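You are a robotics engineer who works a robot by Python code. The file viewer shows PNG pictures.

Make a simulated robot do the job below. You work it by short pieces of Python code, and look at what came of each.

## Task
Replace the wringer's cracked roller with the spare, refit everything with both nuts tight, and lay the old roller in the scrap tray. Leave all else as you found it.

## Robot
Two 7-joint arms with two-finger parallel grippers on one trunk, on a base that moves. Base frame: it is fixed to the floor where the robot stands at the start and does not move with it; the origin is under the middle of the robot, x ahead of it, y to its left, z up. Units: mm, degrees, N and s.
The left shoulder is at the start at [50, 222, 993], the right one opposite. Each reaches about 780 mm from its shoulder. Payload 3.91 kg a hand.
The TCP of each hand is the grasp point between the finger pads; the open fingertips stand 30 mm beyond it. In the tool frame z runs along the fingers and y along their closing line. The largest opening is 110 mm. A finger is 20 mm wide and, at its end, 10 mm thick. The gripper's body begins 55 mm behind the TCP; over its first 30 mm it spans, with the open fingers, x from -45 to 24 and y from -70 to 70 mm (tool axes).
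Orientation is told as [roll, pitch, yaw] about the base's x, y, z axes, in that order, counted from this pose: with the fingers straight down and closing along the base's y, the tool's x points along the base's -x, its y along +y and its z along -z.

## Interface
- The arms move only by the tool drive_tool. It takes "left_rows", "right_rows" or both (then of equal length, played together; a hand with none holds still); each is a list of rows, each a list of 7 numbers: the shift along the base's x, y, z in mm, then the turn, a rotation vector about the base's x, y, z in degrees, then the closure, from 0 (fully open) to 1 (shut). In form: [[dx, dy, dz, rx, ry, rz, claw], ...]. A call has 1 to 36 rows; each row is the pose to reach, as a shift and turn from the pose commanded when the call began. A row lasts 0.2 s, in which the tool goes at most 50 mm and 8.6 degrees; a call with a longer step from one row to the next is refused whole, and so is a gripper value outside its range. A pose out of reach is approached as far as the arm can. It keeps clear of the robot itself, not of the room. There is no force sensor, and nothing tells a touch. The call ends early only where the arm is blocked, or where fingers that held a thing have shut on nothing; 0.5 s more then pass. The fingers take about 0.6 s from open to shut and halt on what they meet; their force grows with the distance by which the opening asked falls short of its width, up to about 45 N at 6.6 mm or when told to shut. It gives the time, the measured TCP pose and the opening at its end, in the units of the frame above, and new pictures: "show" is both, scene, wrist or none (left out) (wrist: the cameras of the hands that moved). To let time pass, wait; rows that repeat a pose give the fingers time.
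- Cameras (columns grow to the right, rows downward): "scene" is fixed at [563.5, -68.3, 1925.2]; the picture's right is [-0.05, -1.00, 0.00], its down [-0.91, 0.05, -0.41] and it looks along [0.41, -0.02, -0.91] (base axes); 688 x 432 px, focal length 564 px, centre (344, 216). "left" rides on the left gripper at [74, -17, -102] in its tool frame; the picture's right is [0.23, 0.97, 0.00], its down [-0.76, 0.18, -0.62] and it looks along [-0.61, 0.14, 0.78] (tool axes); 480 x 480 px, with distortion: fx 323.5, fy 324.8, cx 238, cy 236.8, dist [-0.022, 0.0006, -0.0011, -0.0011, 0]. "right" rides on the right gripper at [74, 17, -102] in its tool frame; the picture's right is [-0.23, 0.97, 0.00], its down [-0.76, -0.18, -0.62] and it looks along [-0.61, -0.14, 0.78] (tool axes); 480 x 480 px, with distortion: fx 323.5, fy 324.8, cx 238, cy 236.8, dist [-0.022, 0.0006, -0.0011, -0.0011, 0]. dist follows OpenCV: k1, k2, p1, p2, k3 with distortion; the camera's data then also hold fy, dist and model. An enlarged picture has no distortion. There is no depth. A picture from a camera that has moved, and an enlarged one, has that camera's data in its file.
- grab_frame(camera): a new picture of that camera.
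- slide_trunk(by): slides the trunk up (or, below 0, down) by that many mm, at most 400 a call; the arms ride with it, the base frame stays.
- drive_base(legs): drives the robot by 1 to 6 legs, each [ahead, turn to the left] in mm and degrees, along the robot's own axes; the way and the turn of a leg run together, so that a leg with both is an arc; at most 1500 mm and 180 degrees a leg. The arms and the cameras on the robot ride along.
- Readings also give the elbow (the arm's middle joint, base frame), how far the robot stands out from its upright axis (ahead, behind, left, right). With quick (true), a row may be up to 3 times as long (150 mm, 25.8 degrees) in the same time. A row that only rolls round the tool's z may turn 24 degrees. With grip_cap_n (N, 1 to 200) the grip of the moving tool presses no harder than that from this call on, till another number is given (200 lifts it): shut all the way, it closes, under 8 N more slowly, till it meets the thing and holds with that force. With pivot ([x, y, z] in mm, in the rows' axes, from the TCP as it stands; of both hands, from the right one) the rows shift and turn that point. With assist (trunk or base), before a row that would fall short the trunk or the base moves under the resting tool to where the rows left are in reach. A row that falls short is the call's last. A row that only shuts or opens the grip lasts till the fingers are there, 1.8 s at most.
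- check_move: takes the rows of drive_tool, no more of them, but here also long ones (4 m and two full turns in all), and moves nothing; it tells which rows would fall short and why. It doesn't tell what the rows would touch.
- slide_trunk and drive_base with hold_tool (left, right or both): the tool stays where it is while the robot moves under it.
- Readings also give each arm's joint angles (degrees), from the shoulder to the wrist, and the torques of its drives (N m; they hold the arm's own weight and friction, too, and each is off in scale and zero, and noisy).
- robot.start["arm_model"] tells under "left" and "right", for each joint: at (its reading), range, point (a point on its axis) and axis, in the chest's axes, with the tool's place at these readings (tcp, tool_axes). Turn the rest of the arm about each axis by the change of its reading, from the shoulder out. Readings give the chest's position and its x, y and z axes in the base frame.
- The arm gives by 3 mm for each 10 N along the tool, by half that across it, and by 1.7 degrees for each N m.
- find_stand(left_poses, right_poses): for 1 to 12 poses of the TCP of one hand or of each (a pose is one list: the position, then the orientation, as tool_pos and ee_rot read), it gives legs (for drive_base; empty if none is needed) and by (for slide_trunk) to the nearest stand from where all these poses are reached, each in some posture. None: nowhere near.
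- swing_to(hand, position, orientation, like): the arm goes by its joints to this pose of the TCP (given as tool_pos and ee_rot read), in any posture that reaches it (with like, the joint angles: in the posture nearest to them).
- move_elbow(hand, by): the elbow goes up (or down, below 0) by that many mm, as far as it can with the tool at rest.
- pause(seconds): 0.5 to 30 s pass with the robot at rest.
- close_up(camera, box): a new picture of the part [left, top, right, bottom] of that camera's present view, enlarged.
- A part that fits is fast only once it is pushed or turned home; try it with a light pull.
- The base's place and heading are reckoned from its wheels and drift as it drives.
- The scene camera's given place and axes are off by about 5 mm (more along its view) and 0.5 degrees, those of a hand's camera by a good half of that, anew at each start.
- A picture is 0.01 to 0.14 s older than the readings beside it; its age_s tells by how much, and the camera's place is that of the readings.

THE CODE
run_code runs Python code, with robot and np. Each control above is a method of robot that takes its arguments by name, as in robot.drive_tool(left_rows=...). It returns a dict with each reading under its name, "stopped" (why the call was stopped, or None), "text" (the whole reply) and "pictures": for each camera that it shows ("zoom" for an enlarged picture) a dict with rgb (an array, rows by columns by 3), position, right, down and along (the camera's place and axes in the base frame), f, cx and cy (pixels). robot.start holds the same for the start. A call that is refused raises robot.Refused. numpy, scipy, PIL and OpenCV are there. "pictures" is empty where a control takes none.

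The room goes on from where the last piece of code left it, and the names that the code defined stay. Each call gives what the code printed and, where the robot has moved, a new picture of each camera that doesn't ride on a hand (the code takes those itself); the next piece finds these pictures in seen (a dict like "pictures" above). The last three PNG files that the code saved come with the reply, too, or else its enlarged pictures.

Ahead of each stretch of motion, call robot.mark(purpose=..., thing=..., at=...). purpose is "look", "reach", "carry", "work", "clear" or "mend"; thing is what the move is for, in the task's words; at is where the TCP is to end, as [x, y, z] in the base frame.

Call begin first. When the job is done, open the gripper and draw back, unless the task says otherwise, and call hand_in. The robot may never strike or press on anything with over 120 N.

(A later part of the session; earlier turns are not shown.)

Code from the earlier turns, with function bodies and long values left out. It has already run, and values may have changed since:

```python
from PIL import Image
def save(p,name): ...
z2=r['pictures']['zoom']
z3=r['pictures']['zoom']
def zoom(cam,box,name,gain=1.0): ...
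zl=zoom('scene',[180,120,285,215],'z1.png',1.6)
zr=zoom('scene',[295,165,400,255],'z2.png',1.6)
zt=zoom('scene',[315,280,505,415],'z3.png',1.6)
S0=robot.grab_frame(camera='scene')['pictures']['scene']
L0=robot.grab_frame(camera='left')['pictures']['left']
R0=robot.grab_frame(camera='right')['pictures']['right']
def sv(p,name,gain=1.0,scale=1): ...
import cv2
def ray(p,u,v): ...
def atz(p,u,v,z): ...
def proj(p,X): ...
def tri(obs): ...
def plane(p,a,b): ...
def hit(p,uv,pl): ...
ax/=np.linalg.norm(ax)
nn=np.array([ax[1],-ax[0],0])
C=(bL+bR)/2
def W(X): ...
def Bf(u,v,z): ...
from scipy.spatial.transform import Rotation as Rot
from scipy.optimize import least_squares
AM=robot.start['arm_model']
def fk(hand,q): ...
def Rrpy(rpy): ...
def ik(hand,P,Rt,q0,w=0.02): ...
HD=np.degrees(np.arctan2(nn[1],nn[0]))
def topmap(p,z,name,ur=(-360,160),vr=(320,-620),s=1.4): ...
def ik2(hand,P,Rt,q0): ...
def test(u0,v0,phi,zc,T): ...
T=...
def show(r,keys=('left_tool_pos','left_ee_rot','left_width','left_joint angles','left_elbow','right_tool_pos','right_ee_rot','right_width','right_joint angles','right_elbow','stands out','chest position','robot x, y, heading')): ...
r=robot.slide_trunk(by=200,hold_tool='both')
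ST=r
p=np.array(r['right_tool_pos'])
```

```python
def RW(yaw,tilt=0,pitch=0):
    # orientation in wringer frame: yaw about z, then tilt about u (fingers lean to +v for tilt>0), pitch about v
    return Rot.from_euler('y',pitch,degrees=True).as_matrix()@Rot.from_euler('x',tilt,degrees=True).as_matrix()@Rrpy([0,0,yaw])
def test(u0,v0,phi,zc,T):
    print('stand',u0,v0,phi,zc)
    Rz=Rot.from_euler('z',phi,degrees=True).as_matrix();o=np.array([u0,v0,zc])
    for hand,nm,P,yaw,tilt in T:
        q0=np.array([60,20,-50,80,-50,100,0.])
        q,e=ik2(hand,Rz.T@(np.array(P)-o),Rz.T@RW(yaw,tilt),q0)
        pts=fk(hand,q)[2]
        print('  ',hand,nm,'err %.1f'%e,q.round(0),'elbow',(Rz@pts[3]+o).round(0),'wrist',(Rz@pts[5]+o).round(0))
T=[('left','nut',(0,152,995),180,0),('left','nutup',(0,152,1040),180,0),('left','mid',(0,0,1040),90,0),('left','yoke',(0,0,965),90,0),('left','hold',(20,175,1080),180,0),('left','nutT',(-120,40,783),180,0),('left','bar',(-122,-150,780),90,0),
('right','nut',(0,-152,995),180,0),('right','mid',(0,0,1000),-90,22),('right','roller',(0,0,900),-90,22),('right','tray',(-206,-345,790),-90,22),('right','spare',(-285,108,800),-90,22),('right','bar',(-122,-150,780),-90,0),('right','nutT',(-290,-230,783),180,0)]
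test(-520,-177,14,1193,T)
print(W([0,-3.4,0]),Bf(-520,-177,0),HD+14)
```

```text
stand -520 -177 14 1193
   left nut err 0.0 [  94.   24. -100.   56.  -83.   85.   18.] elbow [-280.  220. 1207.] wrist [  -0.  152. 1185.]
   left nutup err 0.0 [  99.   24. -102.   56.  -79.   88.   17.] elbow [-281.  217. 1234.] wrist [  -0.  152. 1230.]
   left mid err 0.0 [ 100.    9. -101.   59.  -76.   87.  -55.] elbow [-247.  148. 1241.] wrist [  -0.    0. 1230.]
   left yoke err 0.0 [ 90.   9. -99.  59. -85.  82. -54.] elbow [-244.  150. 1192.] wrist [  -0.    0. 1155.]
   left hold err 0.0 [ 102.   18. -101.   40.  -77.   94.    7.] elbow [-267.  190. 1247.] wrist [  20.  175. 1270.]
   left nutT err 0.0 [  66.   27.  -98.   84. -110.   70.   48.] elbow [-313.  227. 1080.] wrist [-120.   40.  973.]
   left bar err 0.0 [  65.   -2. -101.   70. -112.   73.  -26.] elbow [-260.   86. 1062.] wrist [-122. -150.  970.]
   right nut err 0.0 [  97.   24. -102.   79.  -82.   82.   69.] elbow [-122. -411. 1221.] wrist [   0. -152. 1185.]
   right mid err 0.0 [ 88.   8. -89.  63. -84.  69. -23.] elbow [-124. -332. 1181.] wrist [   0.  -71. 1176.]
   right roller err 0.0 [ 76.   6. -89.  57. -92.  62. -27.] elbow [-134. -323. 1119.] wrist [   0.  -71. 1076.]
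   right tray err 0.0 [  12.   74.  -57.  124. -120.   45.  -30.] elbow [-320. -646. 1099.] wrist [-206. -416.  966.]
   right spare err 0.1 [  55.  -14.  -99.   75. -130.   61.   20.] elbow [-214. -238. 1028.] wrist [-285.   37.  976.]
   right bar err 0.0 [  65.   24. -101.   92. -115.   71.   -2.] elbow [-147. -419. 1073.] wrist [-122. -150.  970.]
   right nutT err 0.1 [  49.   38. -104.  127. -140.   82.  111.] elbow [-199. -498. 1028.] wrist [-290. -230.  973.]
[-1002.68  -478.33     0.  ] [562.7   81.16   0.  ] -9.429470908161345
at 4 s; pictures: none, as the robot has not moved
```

```python
from scipy.ndimage import gaussian_filter1d
class Frame:
    def __init__(s,c,hd): s.c=np.array([c[0],c[1],0.]);s.hd=hd;s.R=Rot.from_euler('z',hd,degrees=True).as_matrix()
    def B(s,p): return s.c+np.asarray(p,float)[...,:3]@s.R.T
    def W(s,X): return (np.asarray(X,float)-s.c)@s.R
FS=Frame(C,HD)      # wringer frame as the scene camera has it
F=Frame([0,0],0)    # working frame for the hands
CMD={'left':np.r_[ST['left_tool_pos'],0,0,0,110.],'right':np.r_[ST['right_tool_pos'],0,0,0,110.]}
def dense(p0,wps,v,w,blend):
    pts=[np.array(p0,float)];T=[0.]
    for k,q in enumerate(wps):
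        q=np.array(q,float);vk=q[7] if len(q)>7 else v;q=q[:7];d=q-pts[-1]
        T.append(T[-1]+max(np.linalg.norm(d[:3])/vk,np.linalg.norm(d[3:6])/w,abs(d[6])/40,1e-3));pts.append(q)
    pts=np.array(pts);pad=2.2*blend
    t=np.arange(-pad-3*blend,T[-1]+pad+3*blend,0.02)
    Y=np.stack([np.interp(t,T,pts[:,i]) for i in range(7)],1)
    if blend>0: Y=gaussian_filter1d(Y,blend/0.02,axis=0,mode='nearest')
    m=(t>=-pad*0.7)&(t<=T[-1]+pad*0.7);Y=Y[m];Y[-1]=pts[-1]
    return Y,(len(Y)-1)*0.02
def mkrows(hand,Y):
    p0=CMD[hand];R0=F.R@RW(*p0[3:6]);rows=[];prev=np.zeros(3)
    for p in Y:
        rv=Rot.from_matrix(F.R@RW(*p[3:6])@R0.T).as_rotvec();n=np.linalg.norm(rv)
        if n>1e-6:
            c=[rv/n*(n+2*np.pi*k) for k in(-1,0,1)];rv=min(c,key=lambda x:np.linalg.norm(x-prev))
        prev=rv
        rows.append([float(x) for x in np.r_[F.R@(p[:3]-p0[:3]),np.degrees(rv),np.clip(1-p[6]/110,0,1)]])
    return rows
def meas(r,hand):
    P=F.W(r[hand+'_tool_pos']);Rm=F.R.T@Rrpy(r[hand+'_ee_rot'])
    return P,np.degrees(Rot.from_matrix(Rm@RW(*CMD[hand][3:6]).T).as_rotvec())
def rep(r,hands=('left','right')):
    if r['stopped']: print('STOPPED',r['stopped'])
    for h in hands:
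        P,e=meas(r,h)
        print(h,'P',P,'dP',P-CMD[h][:3],'dR',e,'w',r[h+'_width'],'elb',F.W(r[h+'_elbow']).round(0),'\n    q',r[h+'_joint angles'],'tq',r[h+'_joint torques'])
    print('t',r['t'],'chest z',r['chest position'][2])
def go(left=None,right=None,v=42,w=8.2,blend=0.6,check=False,quiet=False,**kw):
    global ST
    D={h:dense(CMD[h],wp,v,w,blend) for h,wp in(('left',left),('right',right)) if wp is not None}
    n=max(1,int(np.ceil(max(d[1] for d in D.values())-1e-6)))
    Ys={h:d[0][np.round(np.linspace(0,len(d[0])-1,n+1)[1:]).astype(int)] for h,d in D.items()}
    args={h+'_rows':mkrows(h,Y) for h,Y in Ys.items()}
    if check: print(n,'rows',robot.check_move(**args)['text']);return Ys
    r=robot.drive_tool(**args,**kw);ST=r
    for h,Y in Ys.items(): CMD[h]=Y[-1].copy()
    if r['stopped'] or not quiet: rep(r,list(Ys))
    if r['stopped']: print(r['text'])
    return r
robot.mark(purpose='reach',thing='wringer nuts',at=[510,100,1085])
a=dict(left=[[510,100,1085,-8,0,0,90]],right=[[380,-140,1090,-95,0,0,90]])
go(**a,check=True)
r=go(**a);print(r['stands out'])
```

```text
14 rows every row is in reach
left P [ 511.2  101.7 1083.2] dP [ 1.2  1.7 -1.8] dR [0.11 0.09 0.3 ] w 91.7 elb [ 324.  317. 1264.] 
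    q [105.1, 22.9, -98.4, 77.1, -75.9, 91.0, -134.6] tq [14.64, 0.46, 6.07, -1.39, -0.05, -0.01, 0.04]
right P [ 380.6 -140.4 1088.4] dP [ 0.6 -0.4 -1.6] dR [ 0.29 -0.13 -0.1 ] w 90.3 elb [ 272. -408. 1255.] 
    q [104.2, 42.4, -89.5, 114.5, -76.4, 94.5, -12.2] tq [9.46, 0.68, 5.8, -1.12, -0.06, -0.01, 0.06]
t 7.0 chest z 1193.5
[558.0, 293.0, 387.0, 467.0]
at 7 s; pictures: scene
```

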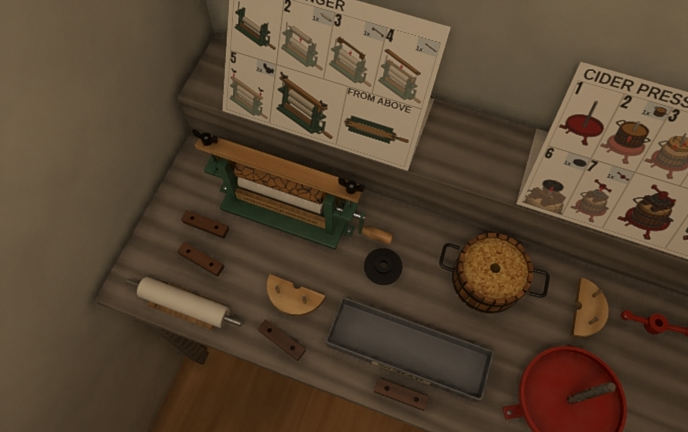

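```python
G=Bf(-520,-187,0);h1=HD+14;d=G[:2]-np.array([0,-3.4]);ch=np.degrees(np.arctan2(d[1],d[0]));h0=2*ch-h1;tt=h1-h0
Larc=np.linalg.norm(d)*np.radians(abs(tt)/2)/np.sin(np.radians(abs(tt)/2))
print(G,h0,tt,Larc)
p=np.array([0,-3.4]);mx=-1e9;mu=-1e9
for i in range(100):
    h=np.radians(h0+tt*(i+.5)/100);p=p+Larc/100*np.array([np.cos(h),np.sin(h)])
    Rm=np.array([[np.cos(h),-np.sin(h)],[np.sin(h),np.cos(h)]])
    mx=max(mx,W(np.r_[p+Rm@[324,320],0])[1]+66);mu=max(mu,W(np.r_[p+Rm@[110,-195],0])[0])
print('elbow v max',mx,'corner u max',mu)
assert mx<275 and mu<-358
robot.mark(purpose='reach',thing='wringer nuts',at=[float(x) for x in Bf(-50,35,1085)])
r=robot.drive_base(legs=[[0,float(h0)],[float(Larc),float(tt)]]);show(r);ST=r
S1=r['pictures']['scene'];print(S1['position'],S1['along'])
L1=robot.grab_frame(camera='left')['pictures']['left'];R1=robot.grab_frame(camera='right')['pictures']['right']
sv(L1,'z2.png',1.4); sv(R1,'z3.png',1.4)
```

```text
[558.72  71.99   0.  ] 24.7979424708083 -34.22741337896964 572.2530080157414
elbow v max 268.5844735398017 corner u max -365.60701040460157
stopped None t 12.0
  left_tool_pos [1079.2, 99.7, 1083.7]
  left_ee_rot [0.1, 0.1, -16.8]
  left_width 91.7
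  left_joint angles [105.1, 22.9, -98.3, 77.0, -75.9, 91.1, -134.6]
  left_elbow [931.1, 346.6, 1267.2]
  right_tool_pos [912.3, -118.2, 1090.1]
  right_ee_rot [0.2, 0.2, -104.2]
  right_width 90.3
  right_joint angles [104.1, 42.5, -89.5, 114.5, -76.5, 94.6, -12.4]
  right_elbow [766.6, -363.7, 1248.6]
  stands out [558.0, 293.0, 387.0, 467.0]
  chest position [559.1, 81.2, 1195.0]
  robot x, y, heading [560.0, 78.4, -9.1]
[ 563.5  -68.3 1925.2] [ 0.41 -0.02 -0.91]
at 12 s; pictures: scene, z2.png, z3.png
```

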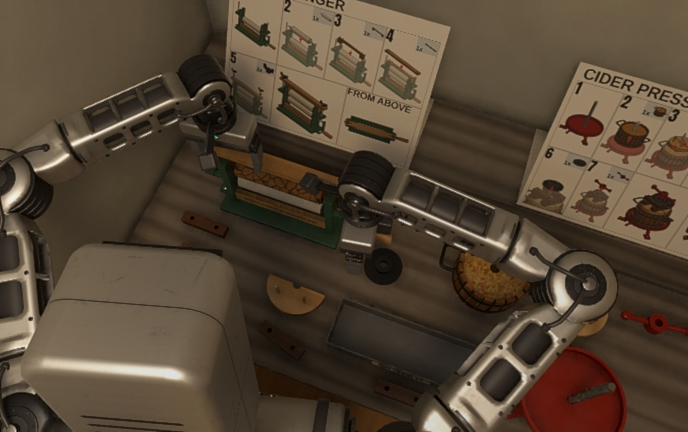

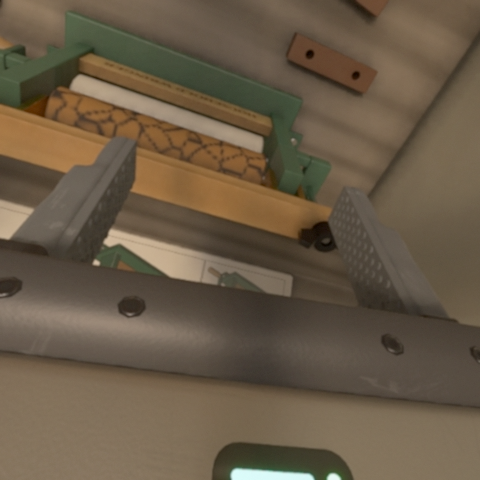

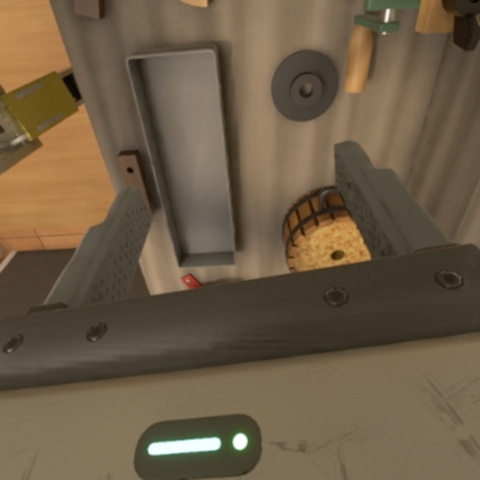

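```python
def rz(a,b,s=2):
    return cv2.resize(a,None,fx=s,fy=s,interpolation=cv2.INTER_CUBIC)
def snap(cam,box=None):
    r=robot.close_up(camera=cam,box=[int(b) for b in box]) if box is not None else robot.grab_frame(camera=cam)
    p=dict(r['pictures']['zoom' if box is not None else cam]);p['cam']=cam
    if cam!='scene': p['P']=np.array(ST[cam+'_tool_pos']);p['R']=Rrpy(ST[cam+'_ee_rot']);p['w']=ST[cam+'_width']
    return p
def img(p,g=1.5,grid=0):
    a=(255*(np.asarray(p['rgb'])/255.)**(1/g)).astype(np.uint8).copy()
    if grid:
        for x in range(0,a.shape[1],grid): cv2.line(a,(x,0),(x,5),(255,255,0),1);cv2.putText(a,str(x),(x+1,14),0,0.33,(255,255,0),1)
        for y in range(grid,a.shape[0],grid): cv2.line(a,(0,y),(5,y),(255,255,0),1);cv2.putText(a,str(y),(6,y+3),0,0.33,(255,255,0),1)
    return a
def out(ps,name,g=1.5):
    ims=[img(p,g) if isinstance(p,dict) else p for p in ps];h=max(i.shape[0] for i in ims)
    Image.fromarray(np.hstack([np.pad(i,((0,h-i.shape[0]),(0,0),(0,0))) for i in ims])).save(name)
A1=snap('left',[230,20,390,180]);A2=snap('left',[250,150,370,270]);A3=snap('left',[0,0,160,160])
B1=snap('right',[330,0,480,150]);B2=snap('right',[100,20,360,280])
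out([A1,A2],'z1.png');out([A3,B1],'z2.png');out([B2],'z3.png')
print({k:v for k,v in A1.items() if k!='rgb'})
```

```text
{'position': array([1002.6,  105.6, 1186.9]), 'right': array([0.07, 1.  , 0.  ]), 'down': array([ 0.78, -0.05,  0.62]), 'along': array([ 0.62, -0.04, -0.78]), 'f': 956.0, 'cx': 23.5, 'cy': 646.9, 'age_s': 0.039, 'cam': 'left', 'P': array([1079.2,   99.7, 1083.7]), 'R': array([[-0.96,  0.29, -0.  ],
       [ 0.29,  0.96,  0.  ],
       [ 0.  ,  0.  , -1.  ]]), 'w': 91.7}
at 12 s; pictures: z1.png, z2.png, z3.png
```

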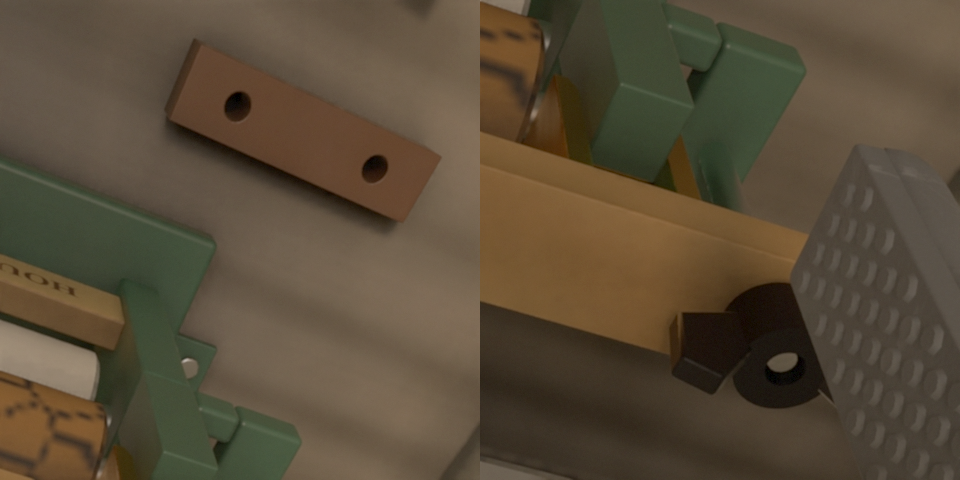

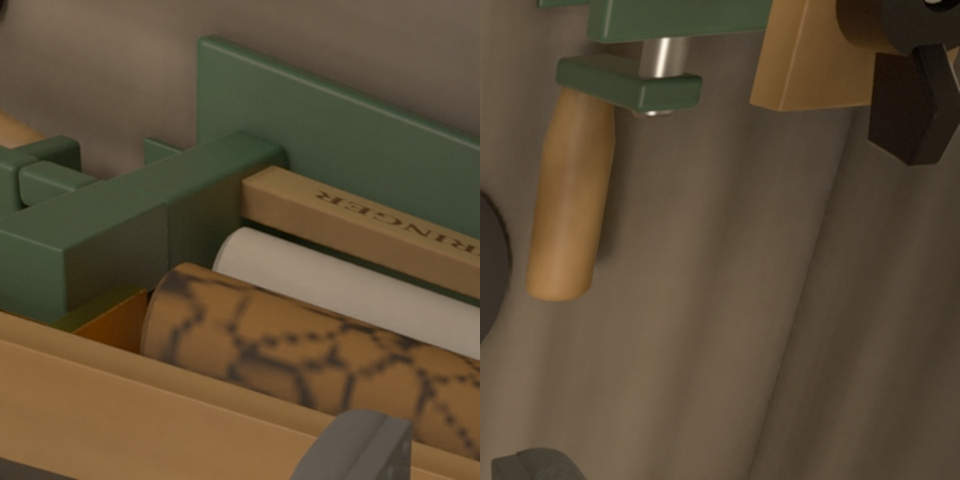

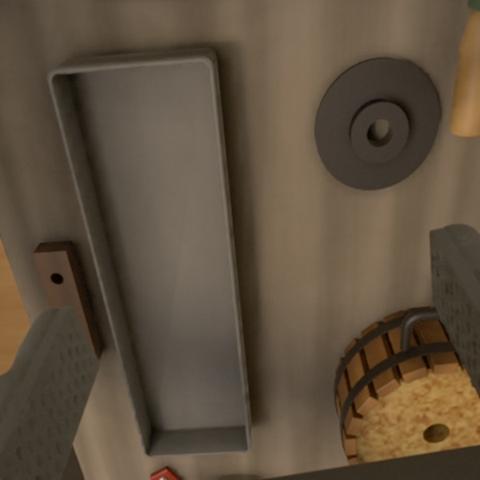

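```python
OBS=[]
def ob(p,**kw):
    for k,uv in kw.items(): OBS.append((p,k,uv[0],uv[1],uv[2] if len(uv)>2 else 1.5))
ob(zl,nutL=(224,78),boltL=(309,304),baseFL=(289,397,3),pFLo=(276,203),pFLi=(308,215),barFL=(175,112))
ob(zr,nutR=(362,98),boltR=(352,311),baseFR=(286,397,3),pFRi=(232,174),pFRo=(268,185),barFR=(397,167),barFRb=(394,179))
ob(z2,b1a=(62,297),b1b=(132,323))
ob(zt,tA=(133,61,2),tD=(79,199,2),tB=(608,231,2),tC=(572,380,2),b4=(269,346))
ob(S0,disc=(383.3,264.5,0.7))
ob(A1,boltL=(189,368),baseFL=(214,243,3),b1a=(375,168),b1b=(238,106))
ob(A2,nutL=(305,368),pFLo=(211,105),pFLi=(140,83))
ob(A3,baseFR=(200,39,3),pFRi=(62,249))
ob(B1,nutR=(460,-8,5),barFR=(300,109),barFRb=(272,101))
ob(B2,tA=(213,57,2),tD=(51,73,2),tB=(248,451,2),tC=(147,454,2),disc=(379,133),b4=(56,278))
CAL={'scene':np.zeros(6),'left':np.zeros(6),'right':np.zeros(6)};LM={}
def cor(p,cal=None,dp=None):
    cam=p.get('cam','scene');c=(cal or CAL)[cam];q=dict(p)
    if cam=='scene': t=c[:3];rv=c[3:]
    else: t=p['R']@c[:3];rv=p['R']@c[3:]
    if dp is not None: t=t+dp[:3];rv=rv+dp[3:]
    Rm=cv2.Rodrigues(np.radians(rv))[0]
    q['position']=np.array(p['position'])+t
    for k in('right','down','along'): q[k]=Rm@np.array(p[k])
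    return q
def pkey(p): return (p['cam'],)+tuple(np.round(p['P'],1))+tuple(np.round(p['R'][:,0],2)) if p.get('cam','scene')!='scene' else None
CONS=[]
def BA(verbose=True):
    names=[n for n in dict.fromkeys(o[1] for o in OBS) if len({pkey(o[0]) for o in OBS if o[1]==n})>1]
    O=[o for o in OBS if o[1] in names];keys=[k for k in dict.fromkeys(pkey(o[0]) for o in O) if k]
    xy=[]
    for p,n,u,v,s in O:
        d=ray(p,u,v)[1];a=d@p['along'];xy.append((d@p['right']/a,d@p['down']/a))
    xy=np.array(xy);wt=np.array([o[0]['f']/o[4] for o in O])
    pos=np.array([o[0]['position'] for o in O],float);AX=np.array([[o[0][k] for k in('right','down','along')] for o in O])
    ci=np.array([['scene','left','right'].index(o[0].get('cam','scene')) for o in O]);RT=np.array([o[0].get('R',np.eye(3)) for o in O])
    ki=np.array([keys.index(pkey(o[0])) if pkey(o[0]) else len(keys) for o in O]);li=np.array([names.index(o[1]) for o in O])
    X0=np.array([tri([(cor(o[0]),o[2],o[3]) for o in O if o[1]==n])[0] for n in names])
    nk=len(keys)
    pri=np.r_[20,20,7,.5,.5,1.5,[3,3,3,.3,.3,.3]*2,[.35,.35,.35,.08,.08,.08]*nk]
    def f(x):
        c=x[:18].reshape(3,6)[ci];dp=np.vstack([x[18:18+6*nk].reshape(-1,6),np.zeros(6)])[ki];X=x[18+6*nk:].reshape(-1,3)
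        t=np.einsum('nij,nj->ni',RT,c[:,:3])+dp[:,:3];rv=np.einsum('nij,nj->ni',RT,c[:,3:])+dp[:,3:]
        d=Rot.from_rotvec(-np.radians(rv)).apply(X[li]-pos-t);cc=np.einsum('nij,nj->ni',AX,d)
        e=(cc[:,:2]/cc[:,2:]-xy)*wt[:,None]
        L=dict(zip(names,X));cal=dict(zip(('scene','left','right'),x[:18].reshape(3,6)))
        return np.concatenate([e.ravel(),x[:18+6*nk]/pri]+[np.atleast_1d(g(L,cal)) for g in CONS])
    s=least_squares(f,np.r_[CAL['scene'],CAL['left'],CAL['right'],np.zeros(6*nk),X0.ravel()],loss='soft_l1',f_scale=2)
    for i,k in enumerate(('scene','left','right')): CAL[k]=s.x[6*i:6*i+6]
    sd=np.sqrt(np.diag(np.linalg.pinv(s.jac.T@s.jac)))
    X=s.x[18+6*nk:].reshape(-1,3);e=np.linalg.norm(s.fun[:2*len(O)].reshape(-1,2),axis=1)
    print(CAL,'\n sd',sd[6:18])
    for i,n in enumerate(names):
        LM[n]=X[i]
        if verbose is True or (verbose and n in verbose): print(n,F.W(X[i]),'sd',sd[18+6*nk+3*i:][:3].round(1),'res',e[li==i].round(1))
F=Frame(C,HD)
BA()
```

```text
{'scene': array([-0.73,  0.97,  1.16, -0.42, -0.55, -0.  ]), 'left': array([-0.72, -1.05,  0.04, -0.09,  0.09,  0.1 ]), 'right': array([ 1.06, -0.65,  0.17,  0.11,  0.01, -0.12])} 
 sd [2.51 2.63 2.84 0.26 0.27 0.26 2.6  2.51 2.88 0.29 0.28 0.26]
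nutL [  7.35 143.28 984.53] sd [6.5 3.5 8.1] res [0.1 0. ]
boltL [ 12.95 151.41 759.03] sd [ 8.5  4.3 17.2] res [0.5 0.4]
baseFL [-43.09 133.63 771.38] sd [ 5.7  4.1 13.5] res [0.1 0.1]
pFLo [-16.   120.17 928.21] sd [15.9  6.3 28.4] res [1.1 0.5]
pFLi [-20.15  99.7  938.39] sd [ 7.8  3.5 13.9] res [0.3 0.1]
nutR [  11.22 -157.86  977.37] sd [5.1 3.2 9.6] res [0.7 0.8]
baseFR [ -41.42 -144.49  769.3 ] sd [3.2 3.2 6.7] res [0.3 0.2]
pFRi [ -17.04 -112.58  931.36] sd [2.9 2.8 4.8] res [0.1 0. ]
barFR [   1.43 -177.08  950.07] sd [4.  3.2 8. ] res [0.8 0.3]
barFRb [  -0.13 -176.52  940.48] sd [3.9 3.2 8.1] res [0.1 0.1]
b1a [-90.33 180.39 773.42] sd [4.1 4.2 9. ] res [0.2 0.1]
b1b [-91.83 118.66 776.14] sd [3.6 3.5 8.5] res [0.1 0. ]
tA [-145.74 -203.21  775.21] sd [3.1 3.1 8. ] res [0.3 0.2]
tD [-244.48 -203.78  786.11] sd [3.2 3.1 7.1] res [0.3 0.3]
tB [-147.45 -520.51  791.4 ] sd [3.8 5.2 7.5] res [0.2 0.3]
tC [-241.67 -522.6   787.76] sd [4.2 4.9 7.4] res [0.3 0.5]
b4 [-284.6  -345.31  771.76] sd [3.7 3.6 7. ] res [0. 0.]
disc [ -39.75 -255.89  767.06] sd [3.4 3.8 9.4] res [0.7 0.5]
at 12 s; pictures: none, as the robot has not moved
```

```python
for h in('left','right'):
    CMD[h][:3]=F.W(ST[h+'_tool_pos']);CMD[h][3]=ST[h+'_ee_rot'][2]-F.hd
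def mark(purpose,thing,p): robot.mark(purpose=purpose,thing=thing,at=[round(float(x),1) for x in F.B(np.array(p[:3],float))])
a=dict(left=[[9,146,1035,0,0,0,76]],right=[[-10,-158,1065,-168,0,0,76],[10,-158,1035,-180,0,0,76]])
go(**a,check=True)
mark('reach','wringer nuts',[9,146,997])
r=go(**a,v=38)
L2=snap('left');R2=snap('right');out([L2,R2],'z1.png')
def around(cam,X,half):
    p=cor(snap(cam));u,v=proj(p,X);Wd,Ht=(688,432) if cam=='scene' else (480,480)
    hx=half*(Wd/Ht);u=np.clip(u,hx,Wd-hx);v=np.clip(v,half,Ht-half)
    return snap(cam,[u-hx,v-half,u+hx,v+half])
A4=around('left',LM['nutL'],60);B4=around('right',LM['nutR'],60);out([A4,B4],'z2.png',1.9)
```

```text
14 rows every row is in reach
left P [   9.46  146.43 1036.8 ] dP [0.46 0.43 1.8 ] dR [-0.1   0.2  -0.27] w 76.7 elb [-276.  199. 1227.] 
    q [97.2, 19.9, -99.7, 49.3, -80.0, 89.3, -165.8] tq [16.62, -0.15, 4.86, -0.77, -0.08, 0.01, 0.02]
right P [   9.66 -157.34 1035.3 ] dP [-0.34  0.66  0.3 ] dR [-0.1  -0.1  -0.07] w 76.0 elb [-127. -411. 1236.] 
    q [98.9, 23.9, -98.6, 76.3, -81.0, 87.2, 66.0] tq [13.69, 0.48, 6.3, -1.29, 0.14, 0.11, 0.13]
t 15.2 chest z 1195.2
at 15 s; pictures: scene, z1.png, z2.png
```

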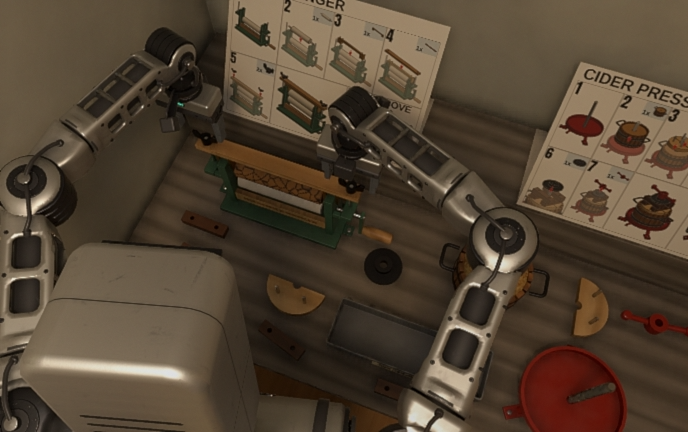

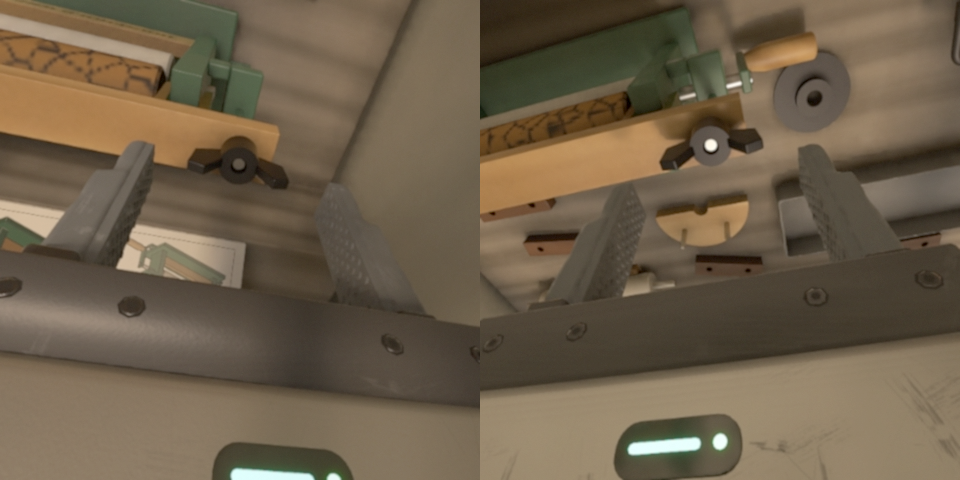

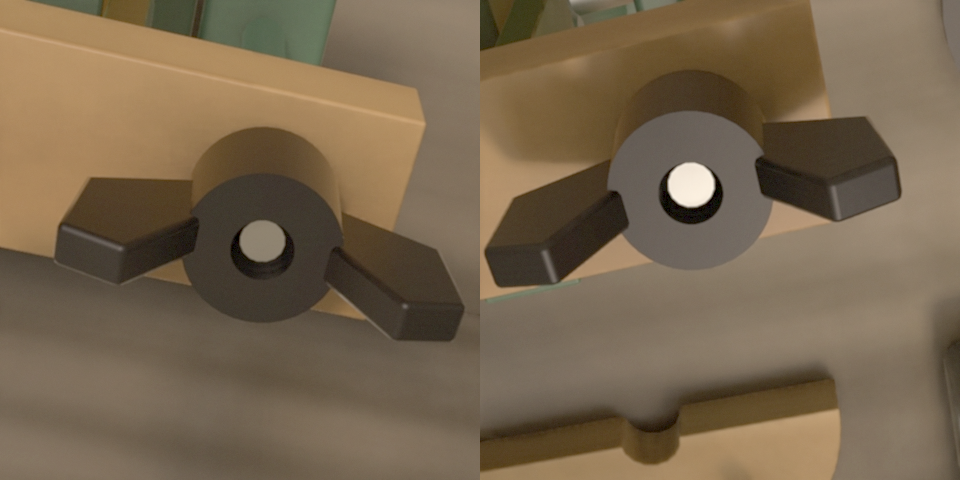

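```python
FL1=snap('left',[100,130,180,210]);FL2=snap('left',[295,170,375,250]);FR1=snap('right',[105,170,185,250]);FR2=snap('right',[295,135,375,215])
out([FL1,FL2],'z1.png');out([FR1,FR2],'z2.png')
A5=snap('left',[150,0,280,130]);B5=snap('right',[170,70,390,290]);out([A5,B5],'z3.png')
```

```text
at 15 s; pictures: z1.png, z2.png, z3.png
```

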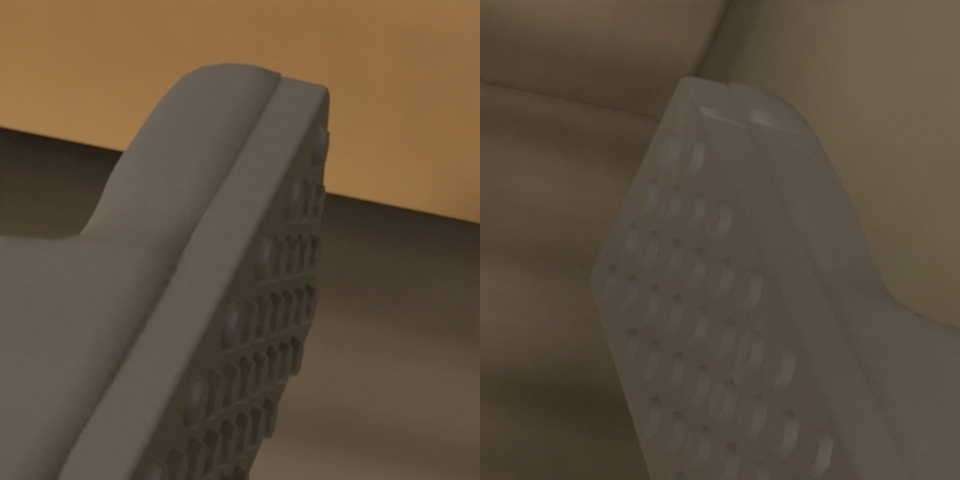

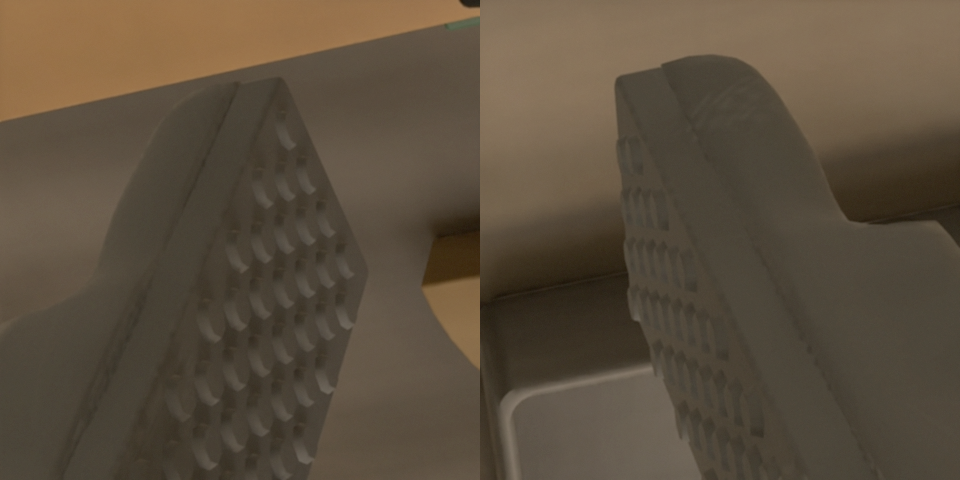

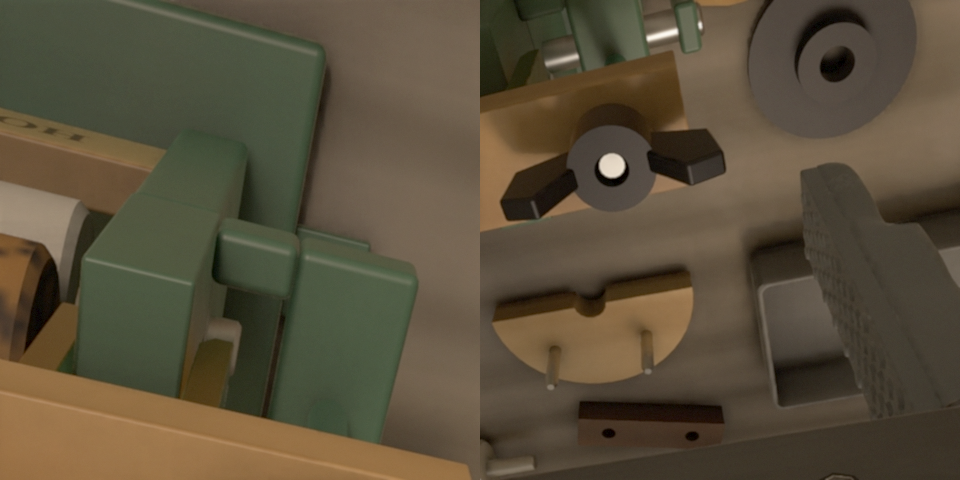

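```python
def toolray(p,u,v,cal=None):
    o,d=ray(cor(p,cal),u,v);return p['R'].T@(o-p['P']),p['R'].T@d
FING=[(FL1,329,87,1,-1),(FL2,203,77,1,1),(FL2,110,280,-1,1),(FR1,281,77,1,-1),(FR1,368,270,-1,-1),(FR2,135,78,1,1)]
Z6={k:np.zeros(6) for k in CAL}
for p,u,v,sx,sy in FING:
    o,d=toolray(p,u,v,Z6);print(p['cam'],o,o+d*(sy*p['w']/2-o[1])/d[1],o+d*(30-o[2])/d[2])
ob(A4,nutL=(262,249),barFL=(424,122));ob(B4,nutR=(211,193))
ob(A5,baseFL=(323,48,3),pFLo=(192,281),pFLi=(85,259))
ob(B5,disc=(357,63),tA=(280,287,2),tD=(297,404,2),b3a=(128,433),b3b=(212,436),pegA=(71,386),pegB=(168,370))
ob(z3,b3a=(469,331),b3b=(528,376))
FR_=[(p['cam'],)+toolray(p,u,v,Z6)+(sx,sy,p['w']) for p,u,v,sx,sy in FING]
def fingcons(L,cal):
    # pad corners at (+-a, +-(w/2+dl), zt); a, dl, zt solved linearly with priors
    A=[];b=[]
    for cam,o,d,sx,sy,w in FR_:
        c=cal[cam];o=o+c[:3];d=d+np.cross(np.radians(c[3:]),d)
        A.append(np.array([sx,0,-d[0]/d[2]])/.25);b.append((o[0]-o[2]*d[0]/d[2])/.25)
        A.append(np.array([0,sy,-d[1]/d[2]])/.25);b.append((o[1]-o[2]*d[1]/d[2]-sy*w/2)/.25)
    A+= [[1,0,0],[0,2,0],[0,0,1.5]];b+=[10,0.6,45]
    A=np.array(A);b=np.array(b);x=np.linalg.lstsq(A,b,rcond=None)[0];fingcons.x=x
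    return A@x-b
CONS[:]=[fingcons,lambda L,c:(L['nutL'][2]-L['nutR'][2])/.3,lambda L,c:(L['barFL'][2]-L['barFR'][2])/.5,lambda L,c:(L['baseFL'][2]-L['baseFR'][2])/.7,lambda L,c:np.array([L['pFLi'][2]-L['pFRi'][2],L['pFLo'][2]-L['pFLi'][2]])/.5,
 lambda L,c:np.array([L[k][2]-L['b1a'][2] for k in('b1b','b4','b3a','b3b')])/.5,lambda L,c:np.array([L[k][2]-L['tA'][2] for k in('tB','tC','tD')])/1.]
BA();print(fingcons.x,fingcons(None,CAL))
```

```text
left [  75.12  -16.94 -101.01] [ 14.92 -38.35  28.57] [ 14.26 -38.59  30.  ]
left [  75.12  -16.94 -101.01] [16.26 38.35 25.5 ] [14.16 40.32 30.  ]
left [  75.12  -16.94 -101.01] [-2.43 38.35 25.31] [-5.31 40.4  30.  ]
right [  72.99   17.91 -101.14] [  9.78 -38.    32.28] [ 10.86 -37.04  30.  ]
right [  72.99   17.91 -101.14] [ -8.98 -38.    32.25] [ -7.59 -37.06  30.  ]
right [  72.99   17.91 -101.14] [11.49 38.   28.01] [10.54 38.31 30.  ]
{'scene': array([ 8.22,  4.94, -2.19, -0.63, -0.4 , -0.08]), 'left': array([-5.66, -0.36,  1.29,  0.09,  0.19,  0.06]), 'right': array([ 0.77, -0.21, -4.01,  0.03,  0.03, -0.24])} 
 sd [0.75 0.6  1.1  0.2  0.23 0.15 0.8  0.5  1.03 0.16 0.19 0.14]
nutL [ 15.68 147.35 976.12] sd [0.7 0.5 1.2] res [1.3 0.8 0.3]
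boltL [ 15.69 149.76 760.95] sd [ 6.   2.5 13. ] res [0.2 0.2]
baseFL [-39.49 133.55 770.39] sd [1.4 1.2 3.1] res [0.6 0.3 0.5]
pFLo [-14.08 118.48 931.61] sd [0.7 0.5 1.4] res [1.4 0.2 0.4]
pFLi [-13.6  101.67 931.66] sd [0.7 0.5 1.4] res [0.9 0.5 0.4]
barFL [  0.05 167.15 958.36] sd [1.2 0.6 2.7] res [0.7 0.2]
nutR [  15.75 -156.1   976.05] sd [0.5 0.5 1.2] res [0.4 2.8 0.5]
baseFR [ -37.77 -143.94  770.4 ] sd [1.4 1.4 3.1] res [0.3 0.2]
pFRi [ -13.3  -111.51  931.68] sd [0.8 0.7 1.4] res [0.2 0.2]
barFR [   0.92 -176.28  958.29] sd [1.2 0.8 2.7] res [0.7 0.3]
barFRb [   0.24 -175.88  947.02] sd [1.5 1.  3.7] res [0.6 0.3]
b1a [-87.07 177.38 778.39] sd [1.2 1.3 2.5] res [0.5 0.2]
b1b [-88.19 117.37 778.38] sd [1.1 1.1 2.6] res [0.1 0.1]
tA [-145.35 -201.94  795.19] sd [1.2 1.1 2.7] res [1.9 2.2 0.9]
tD [-241.16 -203.06  794.99] sd [1.3 1.1 2.7] res [0.4 0.3 0.4]
tB [-144.39 -517.97  795.46] sd [1.9 2.  2.9] res [0.4 1. ]
tC [-238.34 -518.97  795.18] sd [2.  1.8 2.9] res [0.2 0.3]
b4 [-280.94 -343.45  778.46] sd [1.6 1.2 2.6] res [0.4 0.6]
disc [ -38.08 -255.3   773.13] sd [0.9 0.9 3.3] res [0.8 0.3 0.4]
b3a [-256.83  -83.01  778.36] sd [1.3 1.4 2.6] res [0.3 0.2]
b3b [-273.34 -141.18  778.38] sd [1.3 1.3 2.6] res [0.3 0.4]
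[ 9.58  0.72 30.09] [-0.44 -0.31  0.02  0.16  0.21  0.02  0.24  0.18 -0.33 -0.11  0.16 -0.85
 -0.42  0.84  0.13]
at 15 s; pictures: none, as the robot has not moved
```

```python
r=robot.grab_frame(camera='left');print(r.keys());print(r['text'])
def rel(p,P,R): return R.T@(np.array(p['position'])-P),(R.T@np.array(p['along'])*100),(R.T@np.array(p['right'])*100)
print(rel(L0,np.array(robot.start['left_tool_pos']),Rrpy(robot.start['left_ee_rot'])))
for p in (A1,L2,A5): print(rel(p,p['P'],p['R']),p['position'])
print(rel(R0,np.array(robot.start['right_tool_pos']),Rrpy(robot.start['right_ee_rot'])))
for p in (B1,R2,B5): print(rel(p,p['P'],p['R']),p['position'])
for h in('left','right'):
    P,Rm,_=fk(h,ST[h+'_joint angles']);Rc=np.array(ST['chest axes']).T;print(h,Rc@P+ST['chest position'],ST[h+'_tool_pos'])
```

```text
dict_keys(['stopped', 'text', 'taken', 'pictures'])
taken
(array([  75.91,  -17.07, -101.67]), array([-60.82,  13.95,  78.14]), array([22.54, 97.43,  0.14]))
(array([  75.22,  -16.31, -103.1 ]), array([-60.8 ,  13.93,  78.17]), array([22.48, 97.44,  0.12])) [1002.6  105.6 1186.9]
(array([  75.12,  -16.94, -101.01]), array([-60.51,  14.31,  78.32]), array([22.93, 97.34, -0.06])) [1101.9  182.1 1138.1]
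(array([  75.12,  -16.94, -101.01]), array([-60.51,  14.31,  78.32]), array([22.93, 97.34, -0.06])) [1101.9  182.1 1138.1]
(array([  74.5,   15.8, -102.3]), array([-60.67, -14.15,  78.22]), array([-22.78,  97.38,  -0.05]))
(array([  73.79,   15.81, -101.59]), array([-60.69, -14.05,  78.22]), array([-22.64,  97.4 ,  -0.07])) [ 945.3  -50.8 1192. ]
(array([  72.99,   17.91, -101.14]), array([-60.75, -14.13,  78.16]), array([-22.74,  97.39,  -0.07])) [1116.2 -156.7 1136.6]
(array([  72.99,   17.91, -101.14]), array([-60.75, -14.13,  78.16]), array([-22.74,  97.39,  -0.07])) [1116.2 -156.7 1136.6]
left [1176.88  167.93 1036.05] [1177.1, 167.4, 1036.8]
right [1056.92 -112.26 1034.4 ] [1056.5, -111.4, 1035.3]
at 15 s; pictures: none, as the robot has not moved
```

```python
def mount(cam):
    s=1 if cam=='left' else -1
    al=np.array([-.607,.141*s,.782]);al/=np.linalg.norm(al);ri=np.array([.2265*s,.974,0]);ri-=al*(ri@al);ri/=np.linalg.norm(ri)
    return np.array([74.2,-16.9*s,-101.8]),np.stack([ri,np.cross(al,ri),al],1)
def fixp(p):
    m,Rm=mount(p['cam']);Rc=np.stack([p['right'],p['down'],p['along']],1)
    p['R']=Rot.from_matrix(Rc@Rm.T).as_matrix();p['P']=np.array(p['position'])-p['R']@m;return p
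_snap=snap
def snap(cam,box=None):
    p=_snap(cam,box);return p if cam=='scene' else fixp(p)
for p in (A1,A2,A3,A4,A5,B1,B2,B4,B5,L2,R2,FL1,FL2,FR1,FR2): fixp(p)
FR_=[(p['cam'],)+toolray(p,u,v,Z6)+(sx,sy,p['w']) for p,u,v,sx,sy in FING]
BA();print(fingcons.x)
def tp(h):
    p=snap(h);return F.W(p['P']),np.degrees(Rot.from_matrix(F.R.T@p['R']@RW(*CMD[h][3:6]).T).as_rotvec())
def meas(r,hand): return tp(hand)
print(tp('left'),tp('right'))
# nut shape
for p,nm,pts in((A4,'nutL',[(62,227),(56,262),(122,248),(120,283),(463,308),(457,339),(404,305),(399,339)]),(B4,'nutR',[(7,251),(17,286),(67,250),(76,284),(414,160),(421,195),(353,183),(359,220)])):
    for z in (982,985,988): print(nm,z,[tuple((F.W(atz(cor(p),u,v,z))-F.W(LM[nm]))[:2].round(1).tolist()) for u,v in pts])
```

```text
{'scene': array([ 5.19,  3.01, -2.11, -0.62, -0.5 ,  0.1 ]), 'left': array([-4.11, -0.28,  2.  ,  0.13,  0.09, -0.06]), 'right': array([-0.67,  0.88, -3.33,  0.14,  0.1 , -0.32])} 
 sd [0.74 0.6  1.09 0.2  0.22 0.15 0.79 0.5  1.03 0.16 0.19 0.14]
nutL [ 14.09 147.3  976.25] sd [0.7 0.5 1.2] res [1.1 0.4 0.1]
boltL [ 14.48 149.59 761.4 ] sd [ 6.   2.5 12.9] res [0.4 0.3]
baseFL [-40.36 133.43 769.76] sd [1.4 1.2 3.1] res [0.5 0.3 0.4]
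pFLo [-15.23 118.49 931.14] sd [0.7 0.5 1.4] res [1.6 0.2 0.3]
pFLi [-14.71 101.69 931.15] sd [0.7 0.5 1.4] res [0.9 0.5 0.4]
barFL [ -1.6  166.94 958.86] sd [1.2 0.6 2.7] res [0.6 0.2]
nutR [  15.05 -156.97  976.23] sd [0.5 0.5 1.2] res [1.  2.5 0.3]
baseFR [ -37.93 -144.22  769.75] sd [1.4 1.4 3.1] res [0.3 0.2]
pFRi [ -13.79 -111.71  931.1 ] sd [0.8 0.7 1.4] res [0.2 0.1]
barFR [   0.51 -176.9   958.8 ] sd [1.2 0.8 2.7] res [0.9 0.3]
barFRb [  -0.29 -176.48  947.79] sd [1.5 1.  3.7] res [0.2 0.1]
b1a [-88.06 177.32 777.53] sd [1.2 1.3 2.5] res [0.6 0.2]
b1b [-89.04 117.25 777.52] sd [1.1 1.1 2.6] res [0.2 0.1]
tA [-145.59 -202.74  794.47] sd [1.3 1.1 2.8] res [1.9 2.3 1.2]
tD [-241.35 -204.12  794.24] sd [1.3 1.1 2.7] res [0.5 0.2 0.5]
tB [-143.71 -519.06  794.72] sd [1.9 2.  2.9] res [0.4 0.9]
tC [-237.75 -520.34  794.44] sd [2.1 1.8 2.9] res [0.3 0.5]
b4 [-280.87 -344.82  777.6 ] sd [1.6 1.2 2.6] res [0.3 0.5]
disc [ -38.3  -255.63  773.34] sd [0.9 0.8 3.3] res [0.6 0.2 0.2]
b3a [-257.49  -83.97  777.51] sd [1.3 1.4 2.6] res [0.2 0.2]
b3b [-273.82 -142.21  777.52] sd [1.3 1.3 2.6] res [0.2 0.3]
[ 9.63  0.74 30.03]
(array([   8.28,  146.64, 1035.87]), array([-0.08,  0.31, -0.1 ])) (array([   8.39, -158.32, 1034.69]), array([-0.13, -0.06, -0.13]))
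nutL 982 [(0.1, -26.4), (5.1, -26.5), (1.2, -18.5), (6.2, -17.9), (-0.5, 27.4), (4.2, 28.1), (0.8, 19.6), (6.0, 20.5)]
nutL 985 [(-1.4, -26.3), (3.6, -26.4), (-0.3, -18.4), (4.7, -17.9), (-2.0, 26.5), (2.6, 27.2), (-0.6, 18.9), (4.4, 19.7)]
nutL 988 [(-2.9, -26.1), (2.0, -26.2), (-1.8, -18.4), (3.1, -17.9), (-3.4, 25.7), (1.1, 26.4), (-2.1, 18.2), (2.8, 19.0)]
nutR 982 [(0.6, 27.7), (-4.5, 28.1), (-1.0, 19.9), (-6.0, 20.2), (0.9, -26.5), (-3.9, -26.7), (-0.3, -18.5), (-5.5, -18.4)]
nutR 985 [(1.9, 26.8), (-3.2, 27.2), (0.3, 19.2), (-4.6, 19.5), (2.2, -26.4), (-2.5, -26.6), (0.9, -18.5), (-4.1, -18.4)]
nutR 988 [(3.1, 25.9), (-1.8, 26.3), (1.6, 18.4), (-3.2, 18.7), (3.4, -26.2), (-1.2, -26.4), (2.2, -18.5), (-2.7, -18.4)]
at 15 s; pictures: none, as the robot has not moved
```

```python
for h in('left','right'): CMD[h][:3]=tp(h)[0]
NL=np.array([14.1,147.3]);NR=np.array([15.0,-157.0])
mark('reach','wringer nuts',[*NL,997])
r=go(left=[[*NL,1020,0,0,0,70],[*NL,997,0,0,0,66]],right=[[*NR,1020,-180,0,0,70],[*NR,997,-180,0,0,66]],v=14)
A6=around('left',LM['nutL'],100);B6=around('right',LM['nutR'],100);out([A6,B6],'z1.png',1.9)
def grip(cap=None,**ws):
    global ST
    kw={} if cap is None else dict(grip_cap_n=cap)
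    for h,wd in ws.items(): kw[h+'_rows']=[[0,0,0,0,0,0,float(1-wd/110)]];CMD[h][6]=wd
    ST=robot.drive_tool(**kw);return ST
```

```text
left P [ 15.6  145.86 997.14] dP [ 1.5  -1.44  0.14] dR [ 0.04 -0.02 -0.25] w 65.9 elb [-271.  190. 1208.] 
    q [93.2, 18.4, -100.4, 46.8, -81.5, 85.3, -166.8] tq [16.3, 0.62, 4.48, -0.98, -0.12, -0.06, -0.02]
right P [  14.44 -157.87  997.6 ] dP [-0.56 -0.87  0.6 ] dR [-0.02  0.01 -0.22] w 67.0 elb [-125. -407. 1214.] 
    q [95.1, 22.9, -100.0, 74.1, -83.2, 83.7, 64.9] tq [14.04, 1.25, 6.21, -0.65, -0.03, 0.07, 0.13]
t 16.6 chest z 1195.2
at 17 s; pictures: scene, z1.png
```

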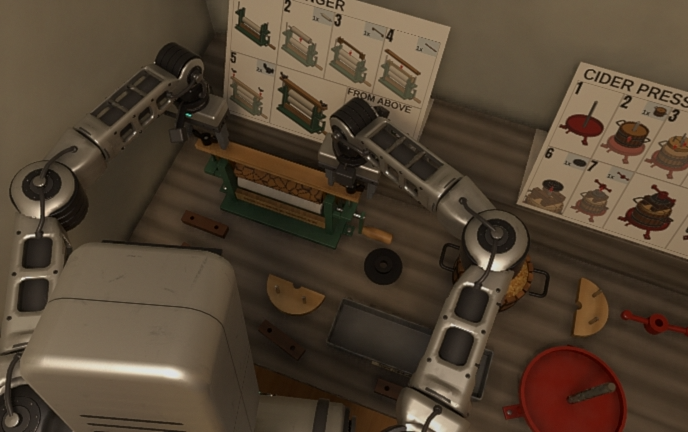

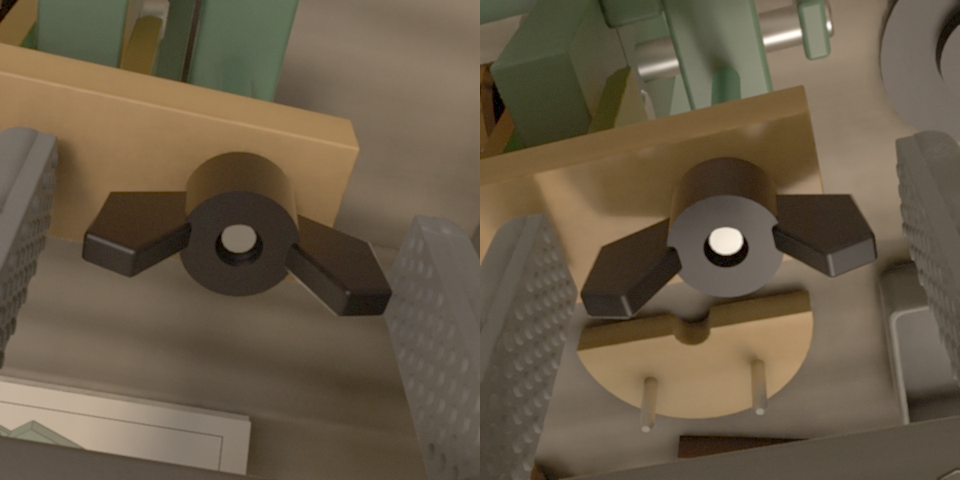

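```python
def intool(p,u,v,z):
    o,d=toolray(p,u,v);return o+d*(z-o[2])/d[2]
for z in (19.5,20.8,22):
    print(z,'L',intool(A6,239,245,z),'R',intool(B6,246,247,z))
for p,pts in((A6,[(89,233),(84,260),(391,291),(385,314)]),(B6,[(102,293),(110,318),(391,233),(396,259)])):
    q=np.array([intool(p,u,v,9) for u,v in pts]);print(q.mean(0),q[2:].mean(0)-q[:2].mean(0))
ob(A6,nutL=(239,245),barFL=(358,147));ob(B6,nutR=(246,247),pegA=(166,428),pegB=(280,410))
BA(['nutL','nutR','barFL','b3a','pegA','pegB'])
```

```text
19.5 L [ 1.58  1.16 19.5 ] R [ 0.39  0.27 19.5 ]
20.8 L [ 0.83  1.36 20.8 ] R [-0.37  0.09 20.8 ]
22 L [ 0.14  1.54 22.  ] R [-1.08 -0.08 22.  ]
[2.01 1.3  9.  ] [ 0.75 51.7   0.  ]
[0.65 0.32 9.  ] [ 1.07 52.14  0.  ]
{'scene': array([ 2.8 ,  2.9 , -3.09, -0.61, -0.64,  0.08]), 'left': array([-3.81, -0.28,  1.92,  0.13,  0.01, -0.04]), 'right': array([-0.58,  0.93, -3.28,  0.14,  0.05, -0.28])} 
 sd [0.69 0.56 1.08 0.18 0.2  0.15 0.79 0.5  1.02 0.16 0.19 0.14]
nutL [ 14.1  147.13 976.87] sd [0.6 0.3 1.1] res [1.1 0.2 0.  0.3]
barFL [ -1.43 166.77 959.23] sd [1.2 0.5 2.6] res [0.7 0.2 0.2]
nutR [  14.78 -157.41  976.88] sd [0.5 0.4 1.1] res [1.2 2.2 0.9 1. ]
b3a [-257.39  -84.24  778.64] sd [1.2 1.4 2.5] res [0.2 0.2]
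pegA [-174.79  -70.13  817.57] sd [ 8.9  9.2 13.7] res [0.2 0.1]
pegB [-177.57 -129.5   815.29] sd [10.1  6.8 13.8] res [0.2 0.1]
at 17 s; pictures: none, as the robot has not moved
```

```python
def raw(left=None,right=None,quiet=False,**kw):
    global ST
    Ys={h:np.array(Y,float) for h,Y in(('left',left),('right',right)) if Y is not None}
    r=robot.drive_tool(**{h+'_rows':mkrows(h,Y) for h,Y in Ys.items()},**kw);ST=r
    for h,Y in Ys.items(): CMD[h]=Y[-1].copy()
    if r['stopped'] or not quiet: rep(r,list(Ys))
    if r['stopped']: print(r['text'])
    return r
cL=NL+[-1.0,1.0];cR=NR+[0.2,0]
r=raw(left=[[*cL,997,0,0,0,60],[*cL,997,0,0,0,0]],right=[[*cR,997,-180,0,0,60],[*cR,997,-180,0,0,0]])
mark('work','wringer nuts',[*NL,997])
r=raw(left=[[*cL,997,a,0,0,0] for a in(3,8,15)],right=[[*cR,997,-180+a,0,0,0] for a in(3,8,15)])
NB=[140,105,340,305]
A7=snap('left',NB);B7=snap('right',NB);out([A7,B7],'z1.png',1.9)
```

```text
left P [ 14.47 147.17 997.13] dP [ 1.37 -1.13  0.13] dR [ 0.13 -0.15 -0.18] w 52.2 elb [-271.  192. 1210.] 
    q [93.3, 19.0, -100.4, 47.5, -81.5, 85.2, -166.6] tq [16.73, -0.66, 4.59, -0.99, 0.04, 0.01, 0.0]
right P [  15.6  -156.92  996.94] dP [ 0.4   0.08 -0.06] dR [-0.11  0.13 -0.09] w 52.4 elb [-124. -408. 1218.] 
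    q [95.1, 22.7, -100.0, 73.7, -83.3, 83.8, 64.6] tq [13.71, -0.54, 6.68, -0.19, 0.25, -0.31, -0.04]
t 18.0 chest z 1195.2
left P [ 13.48 146.16 996.93] dP [ 0.38 -2.14 -0.07] dR [ 0.08 -0.06 -0.5 ] w 52.2 elb [-271.  192. 1210.] 
    q [93.4, 18.9, -100.6, 47.6, -81.3, 85.2, -151.9] tq [16.73, -0.38, 4.51, -1.63, -0.08, -0.08, 0.22]
right P [  18.28 -157.39  997.16] dP [ 3.08 -0.39  0.16] dR [-0.1  -0.03 -0.26] w 52.4 elb [-126. -407. 1218.] 
    q [94.7, 22.9, -99.4, 74.0, -83.8, 84.1, 49.9] tq [13.3, 0.76, 6.28, 0.27, 0.44, 0.32, -0.14]
t 19.1 chest z 1195.2
at 19 s; pictures: scene, z1.png
```

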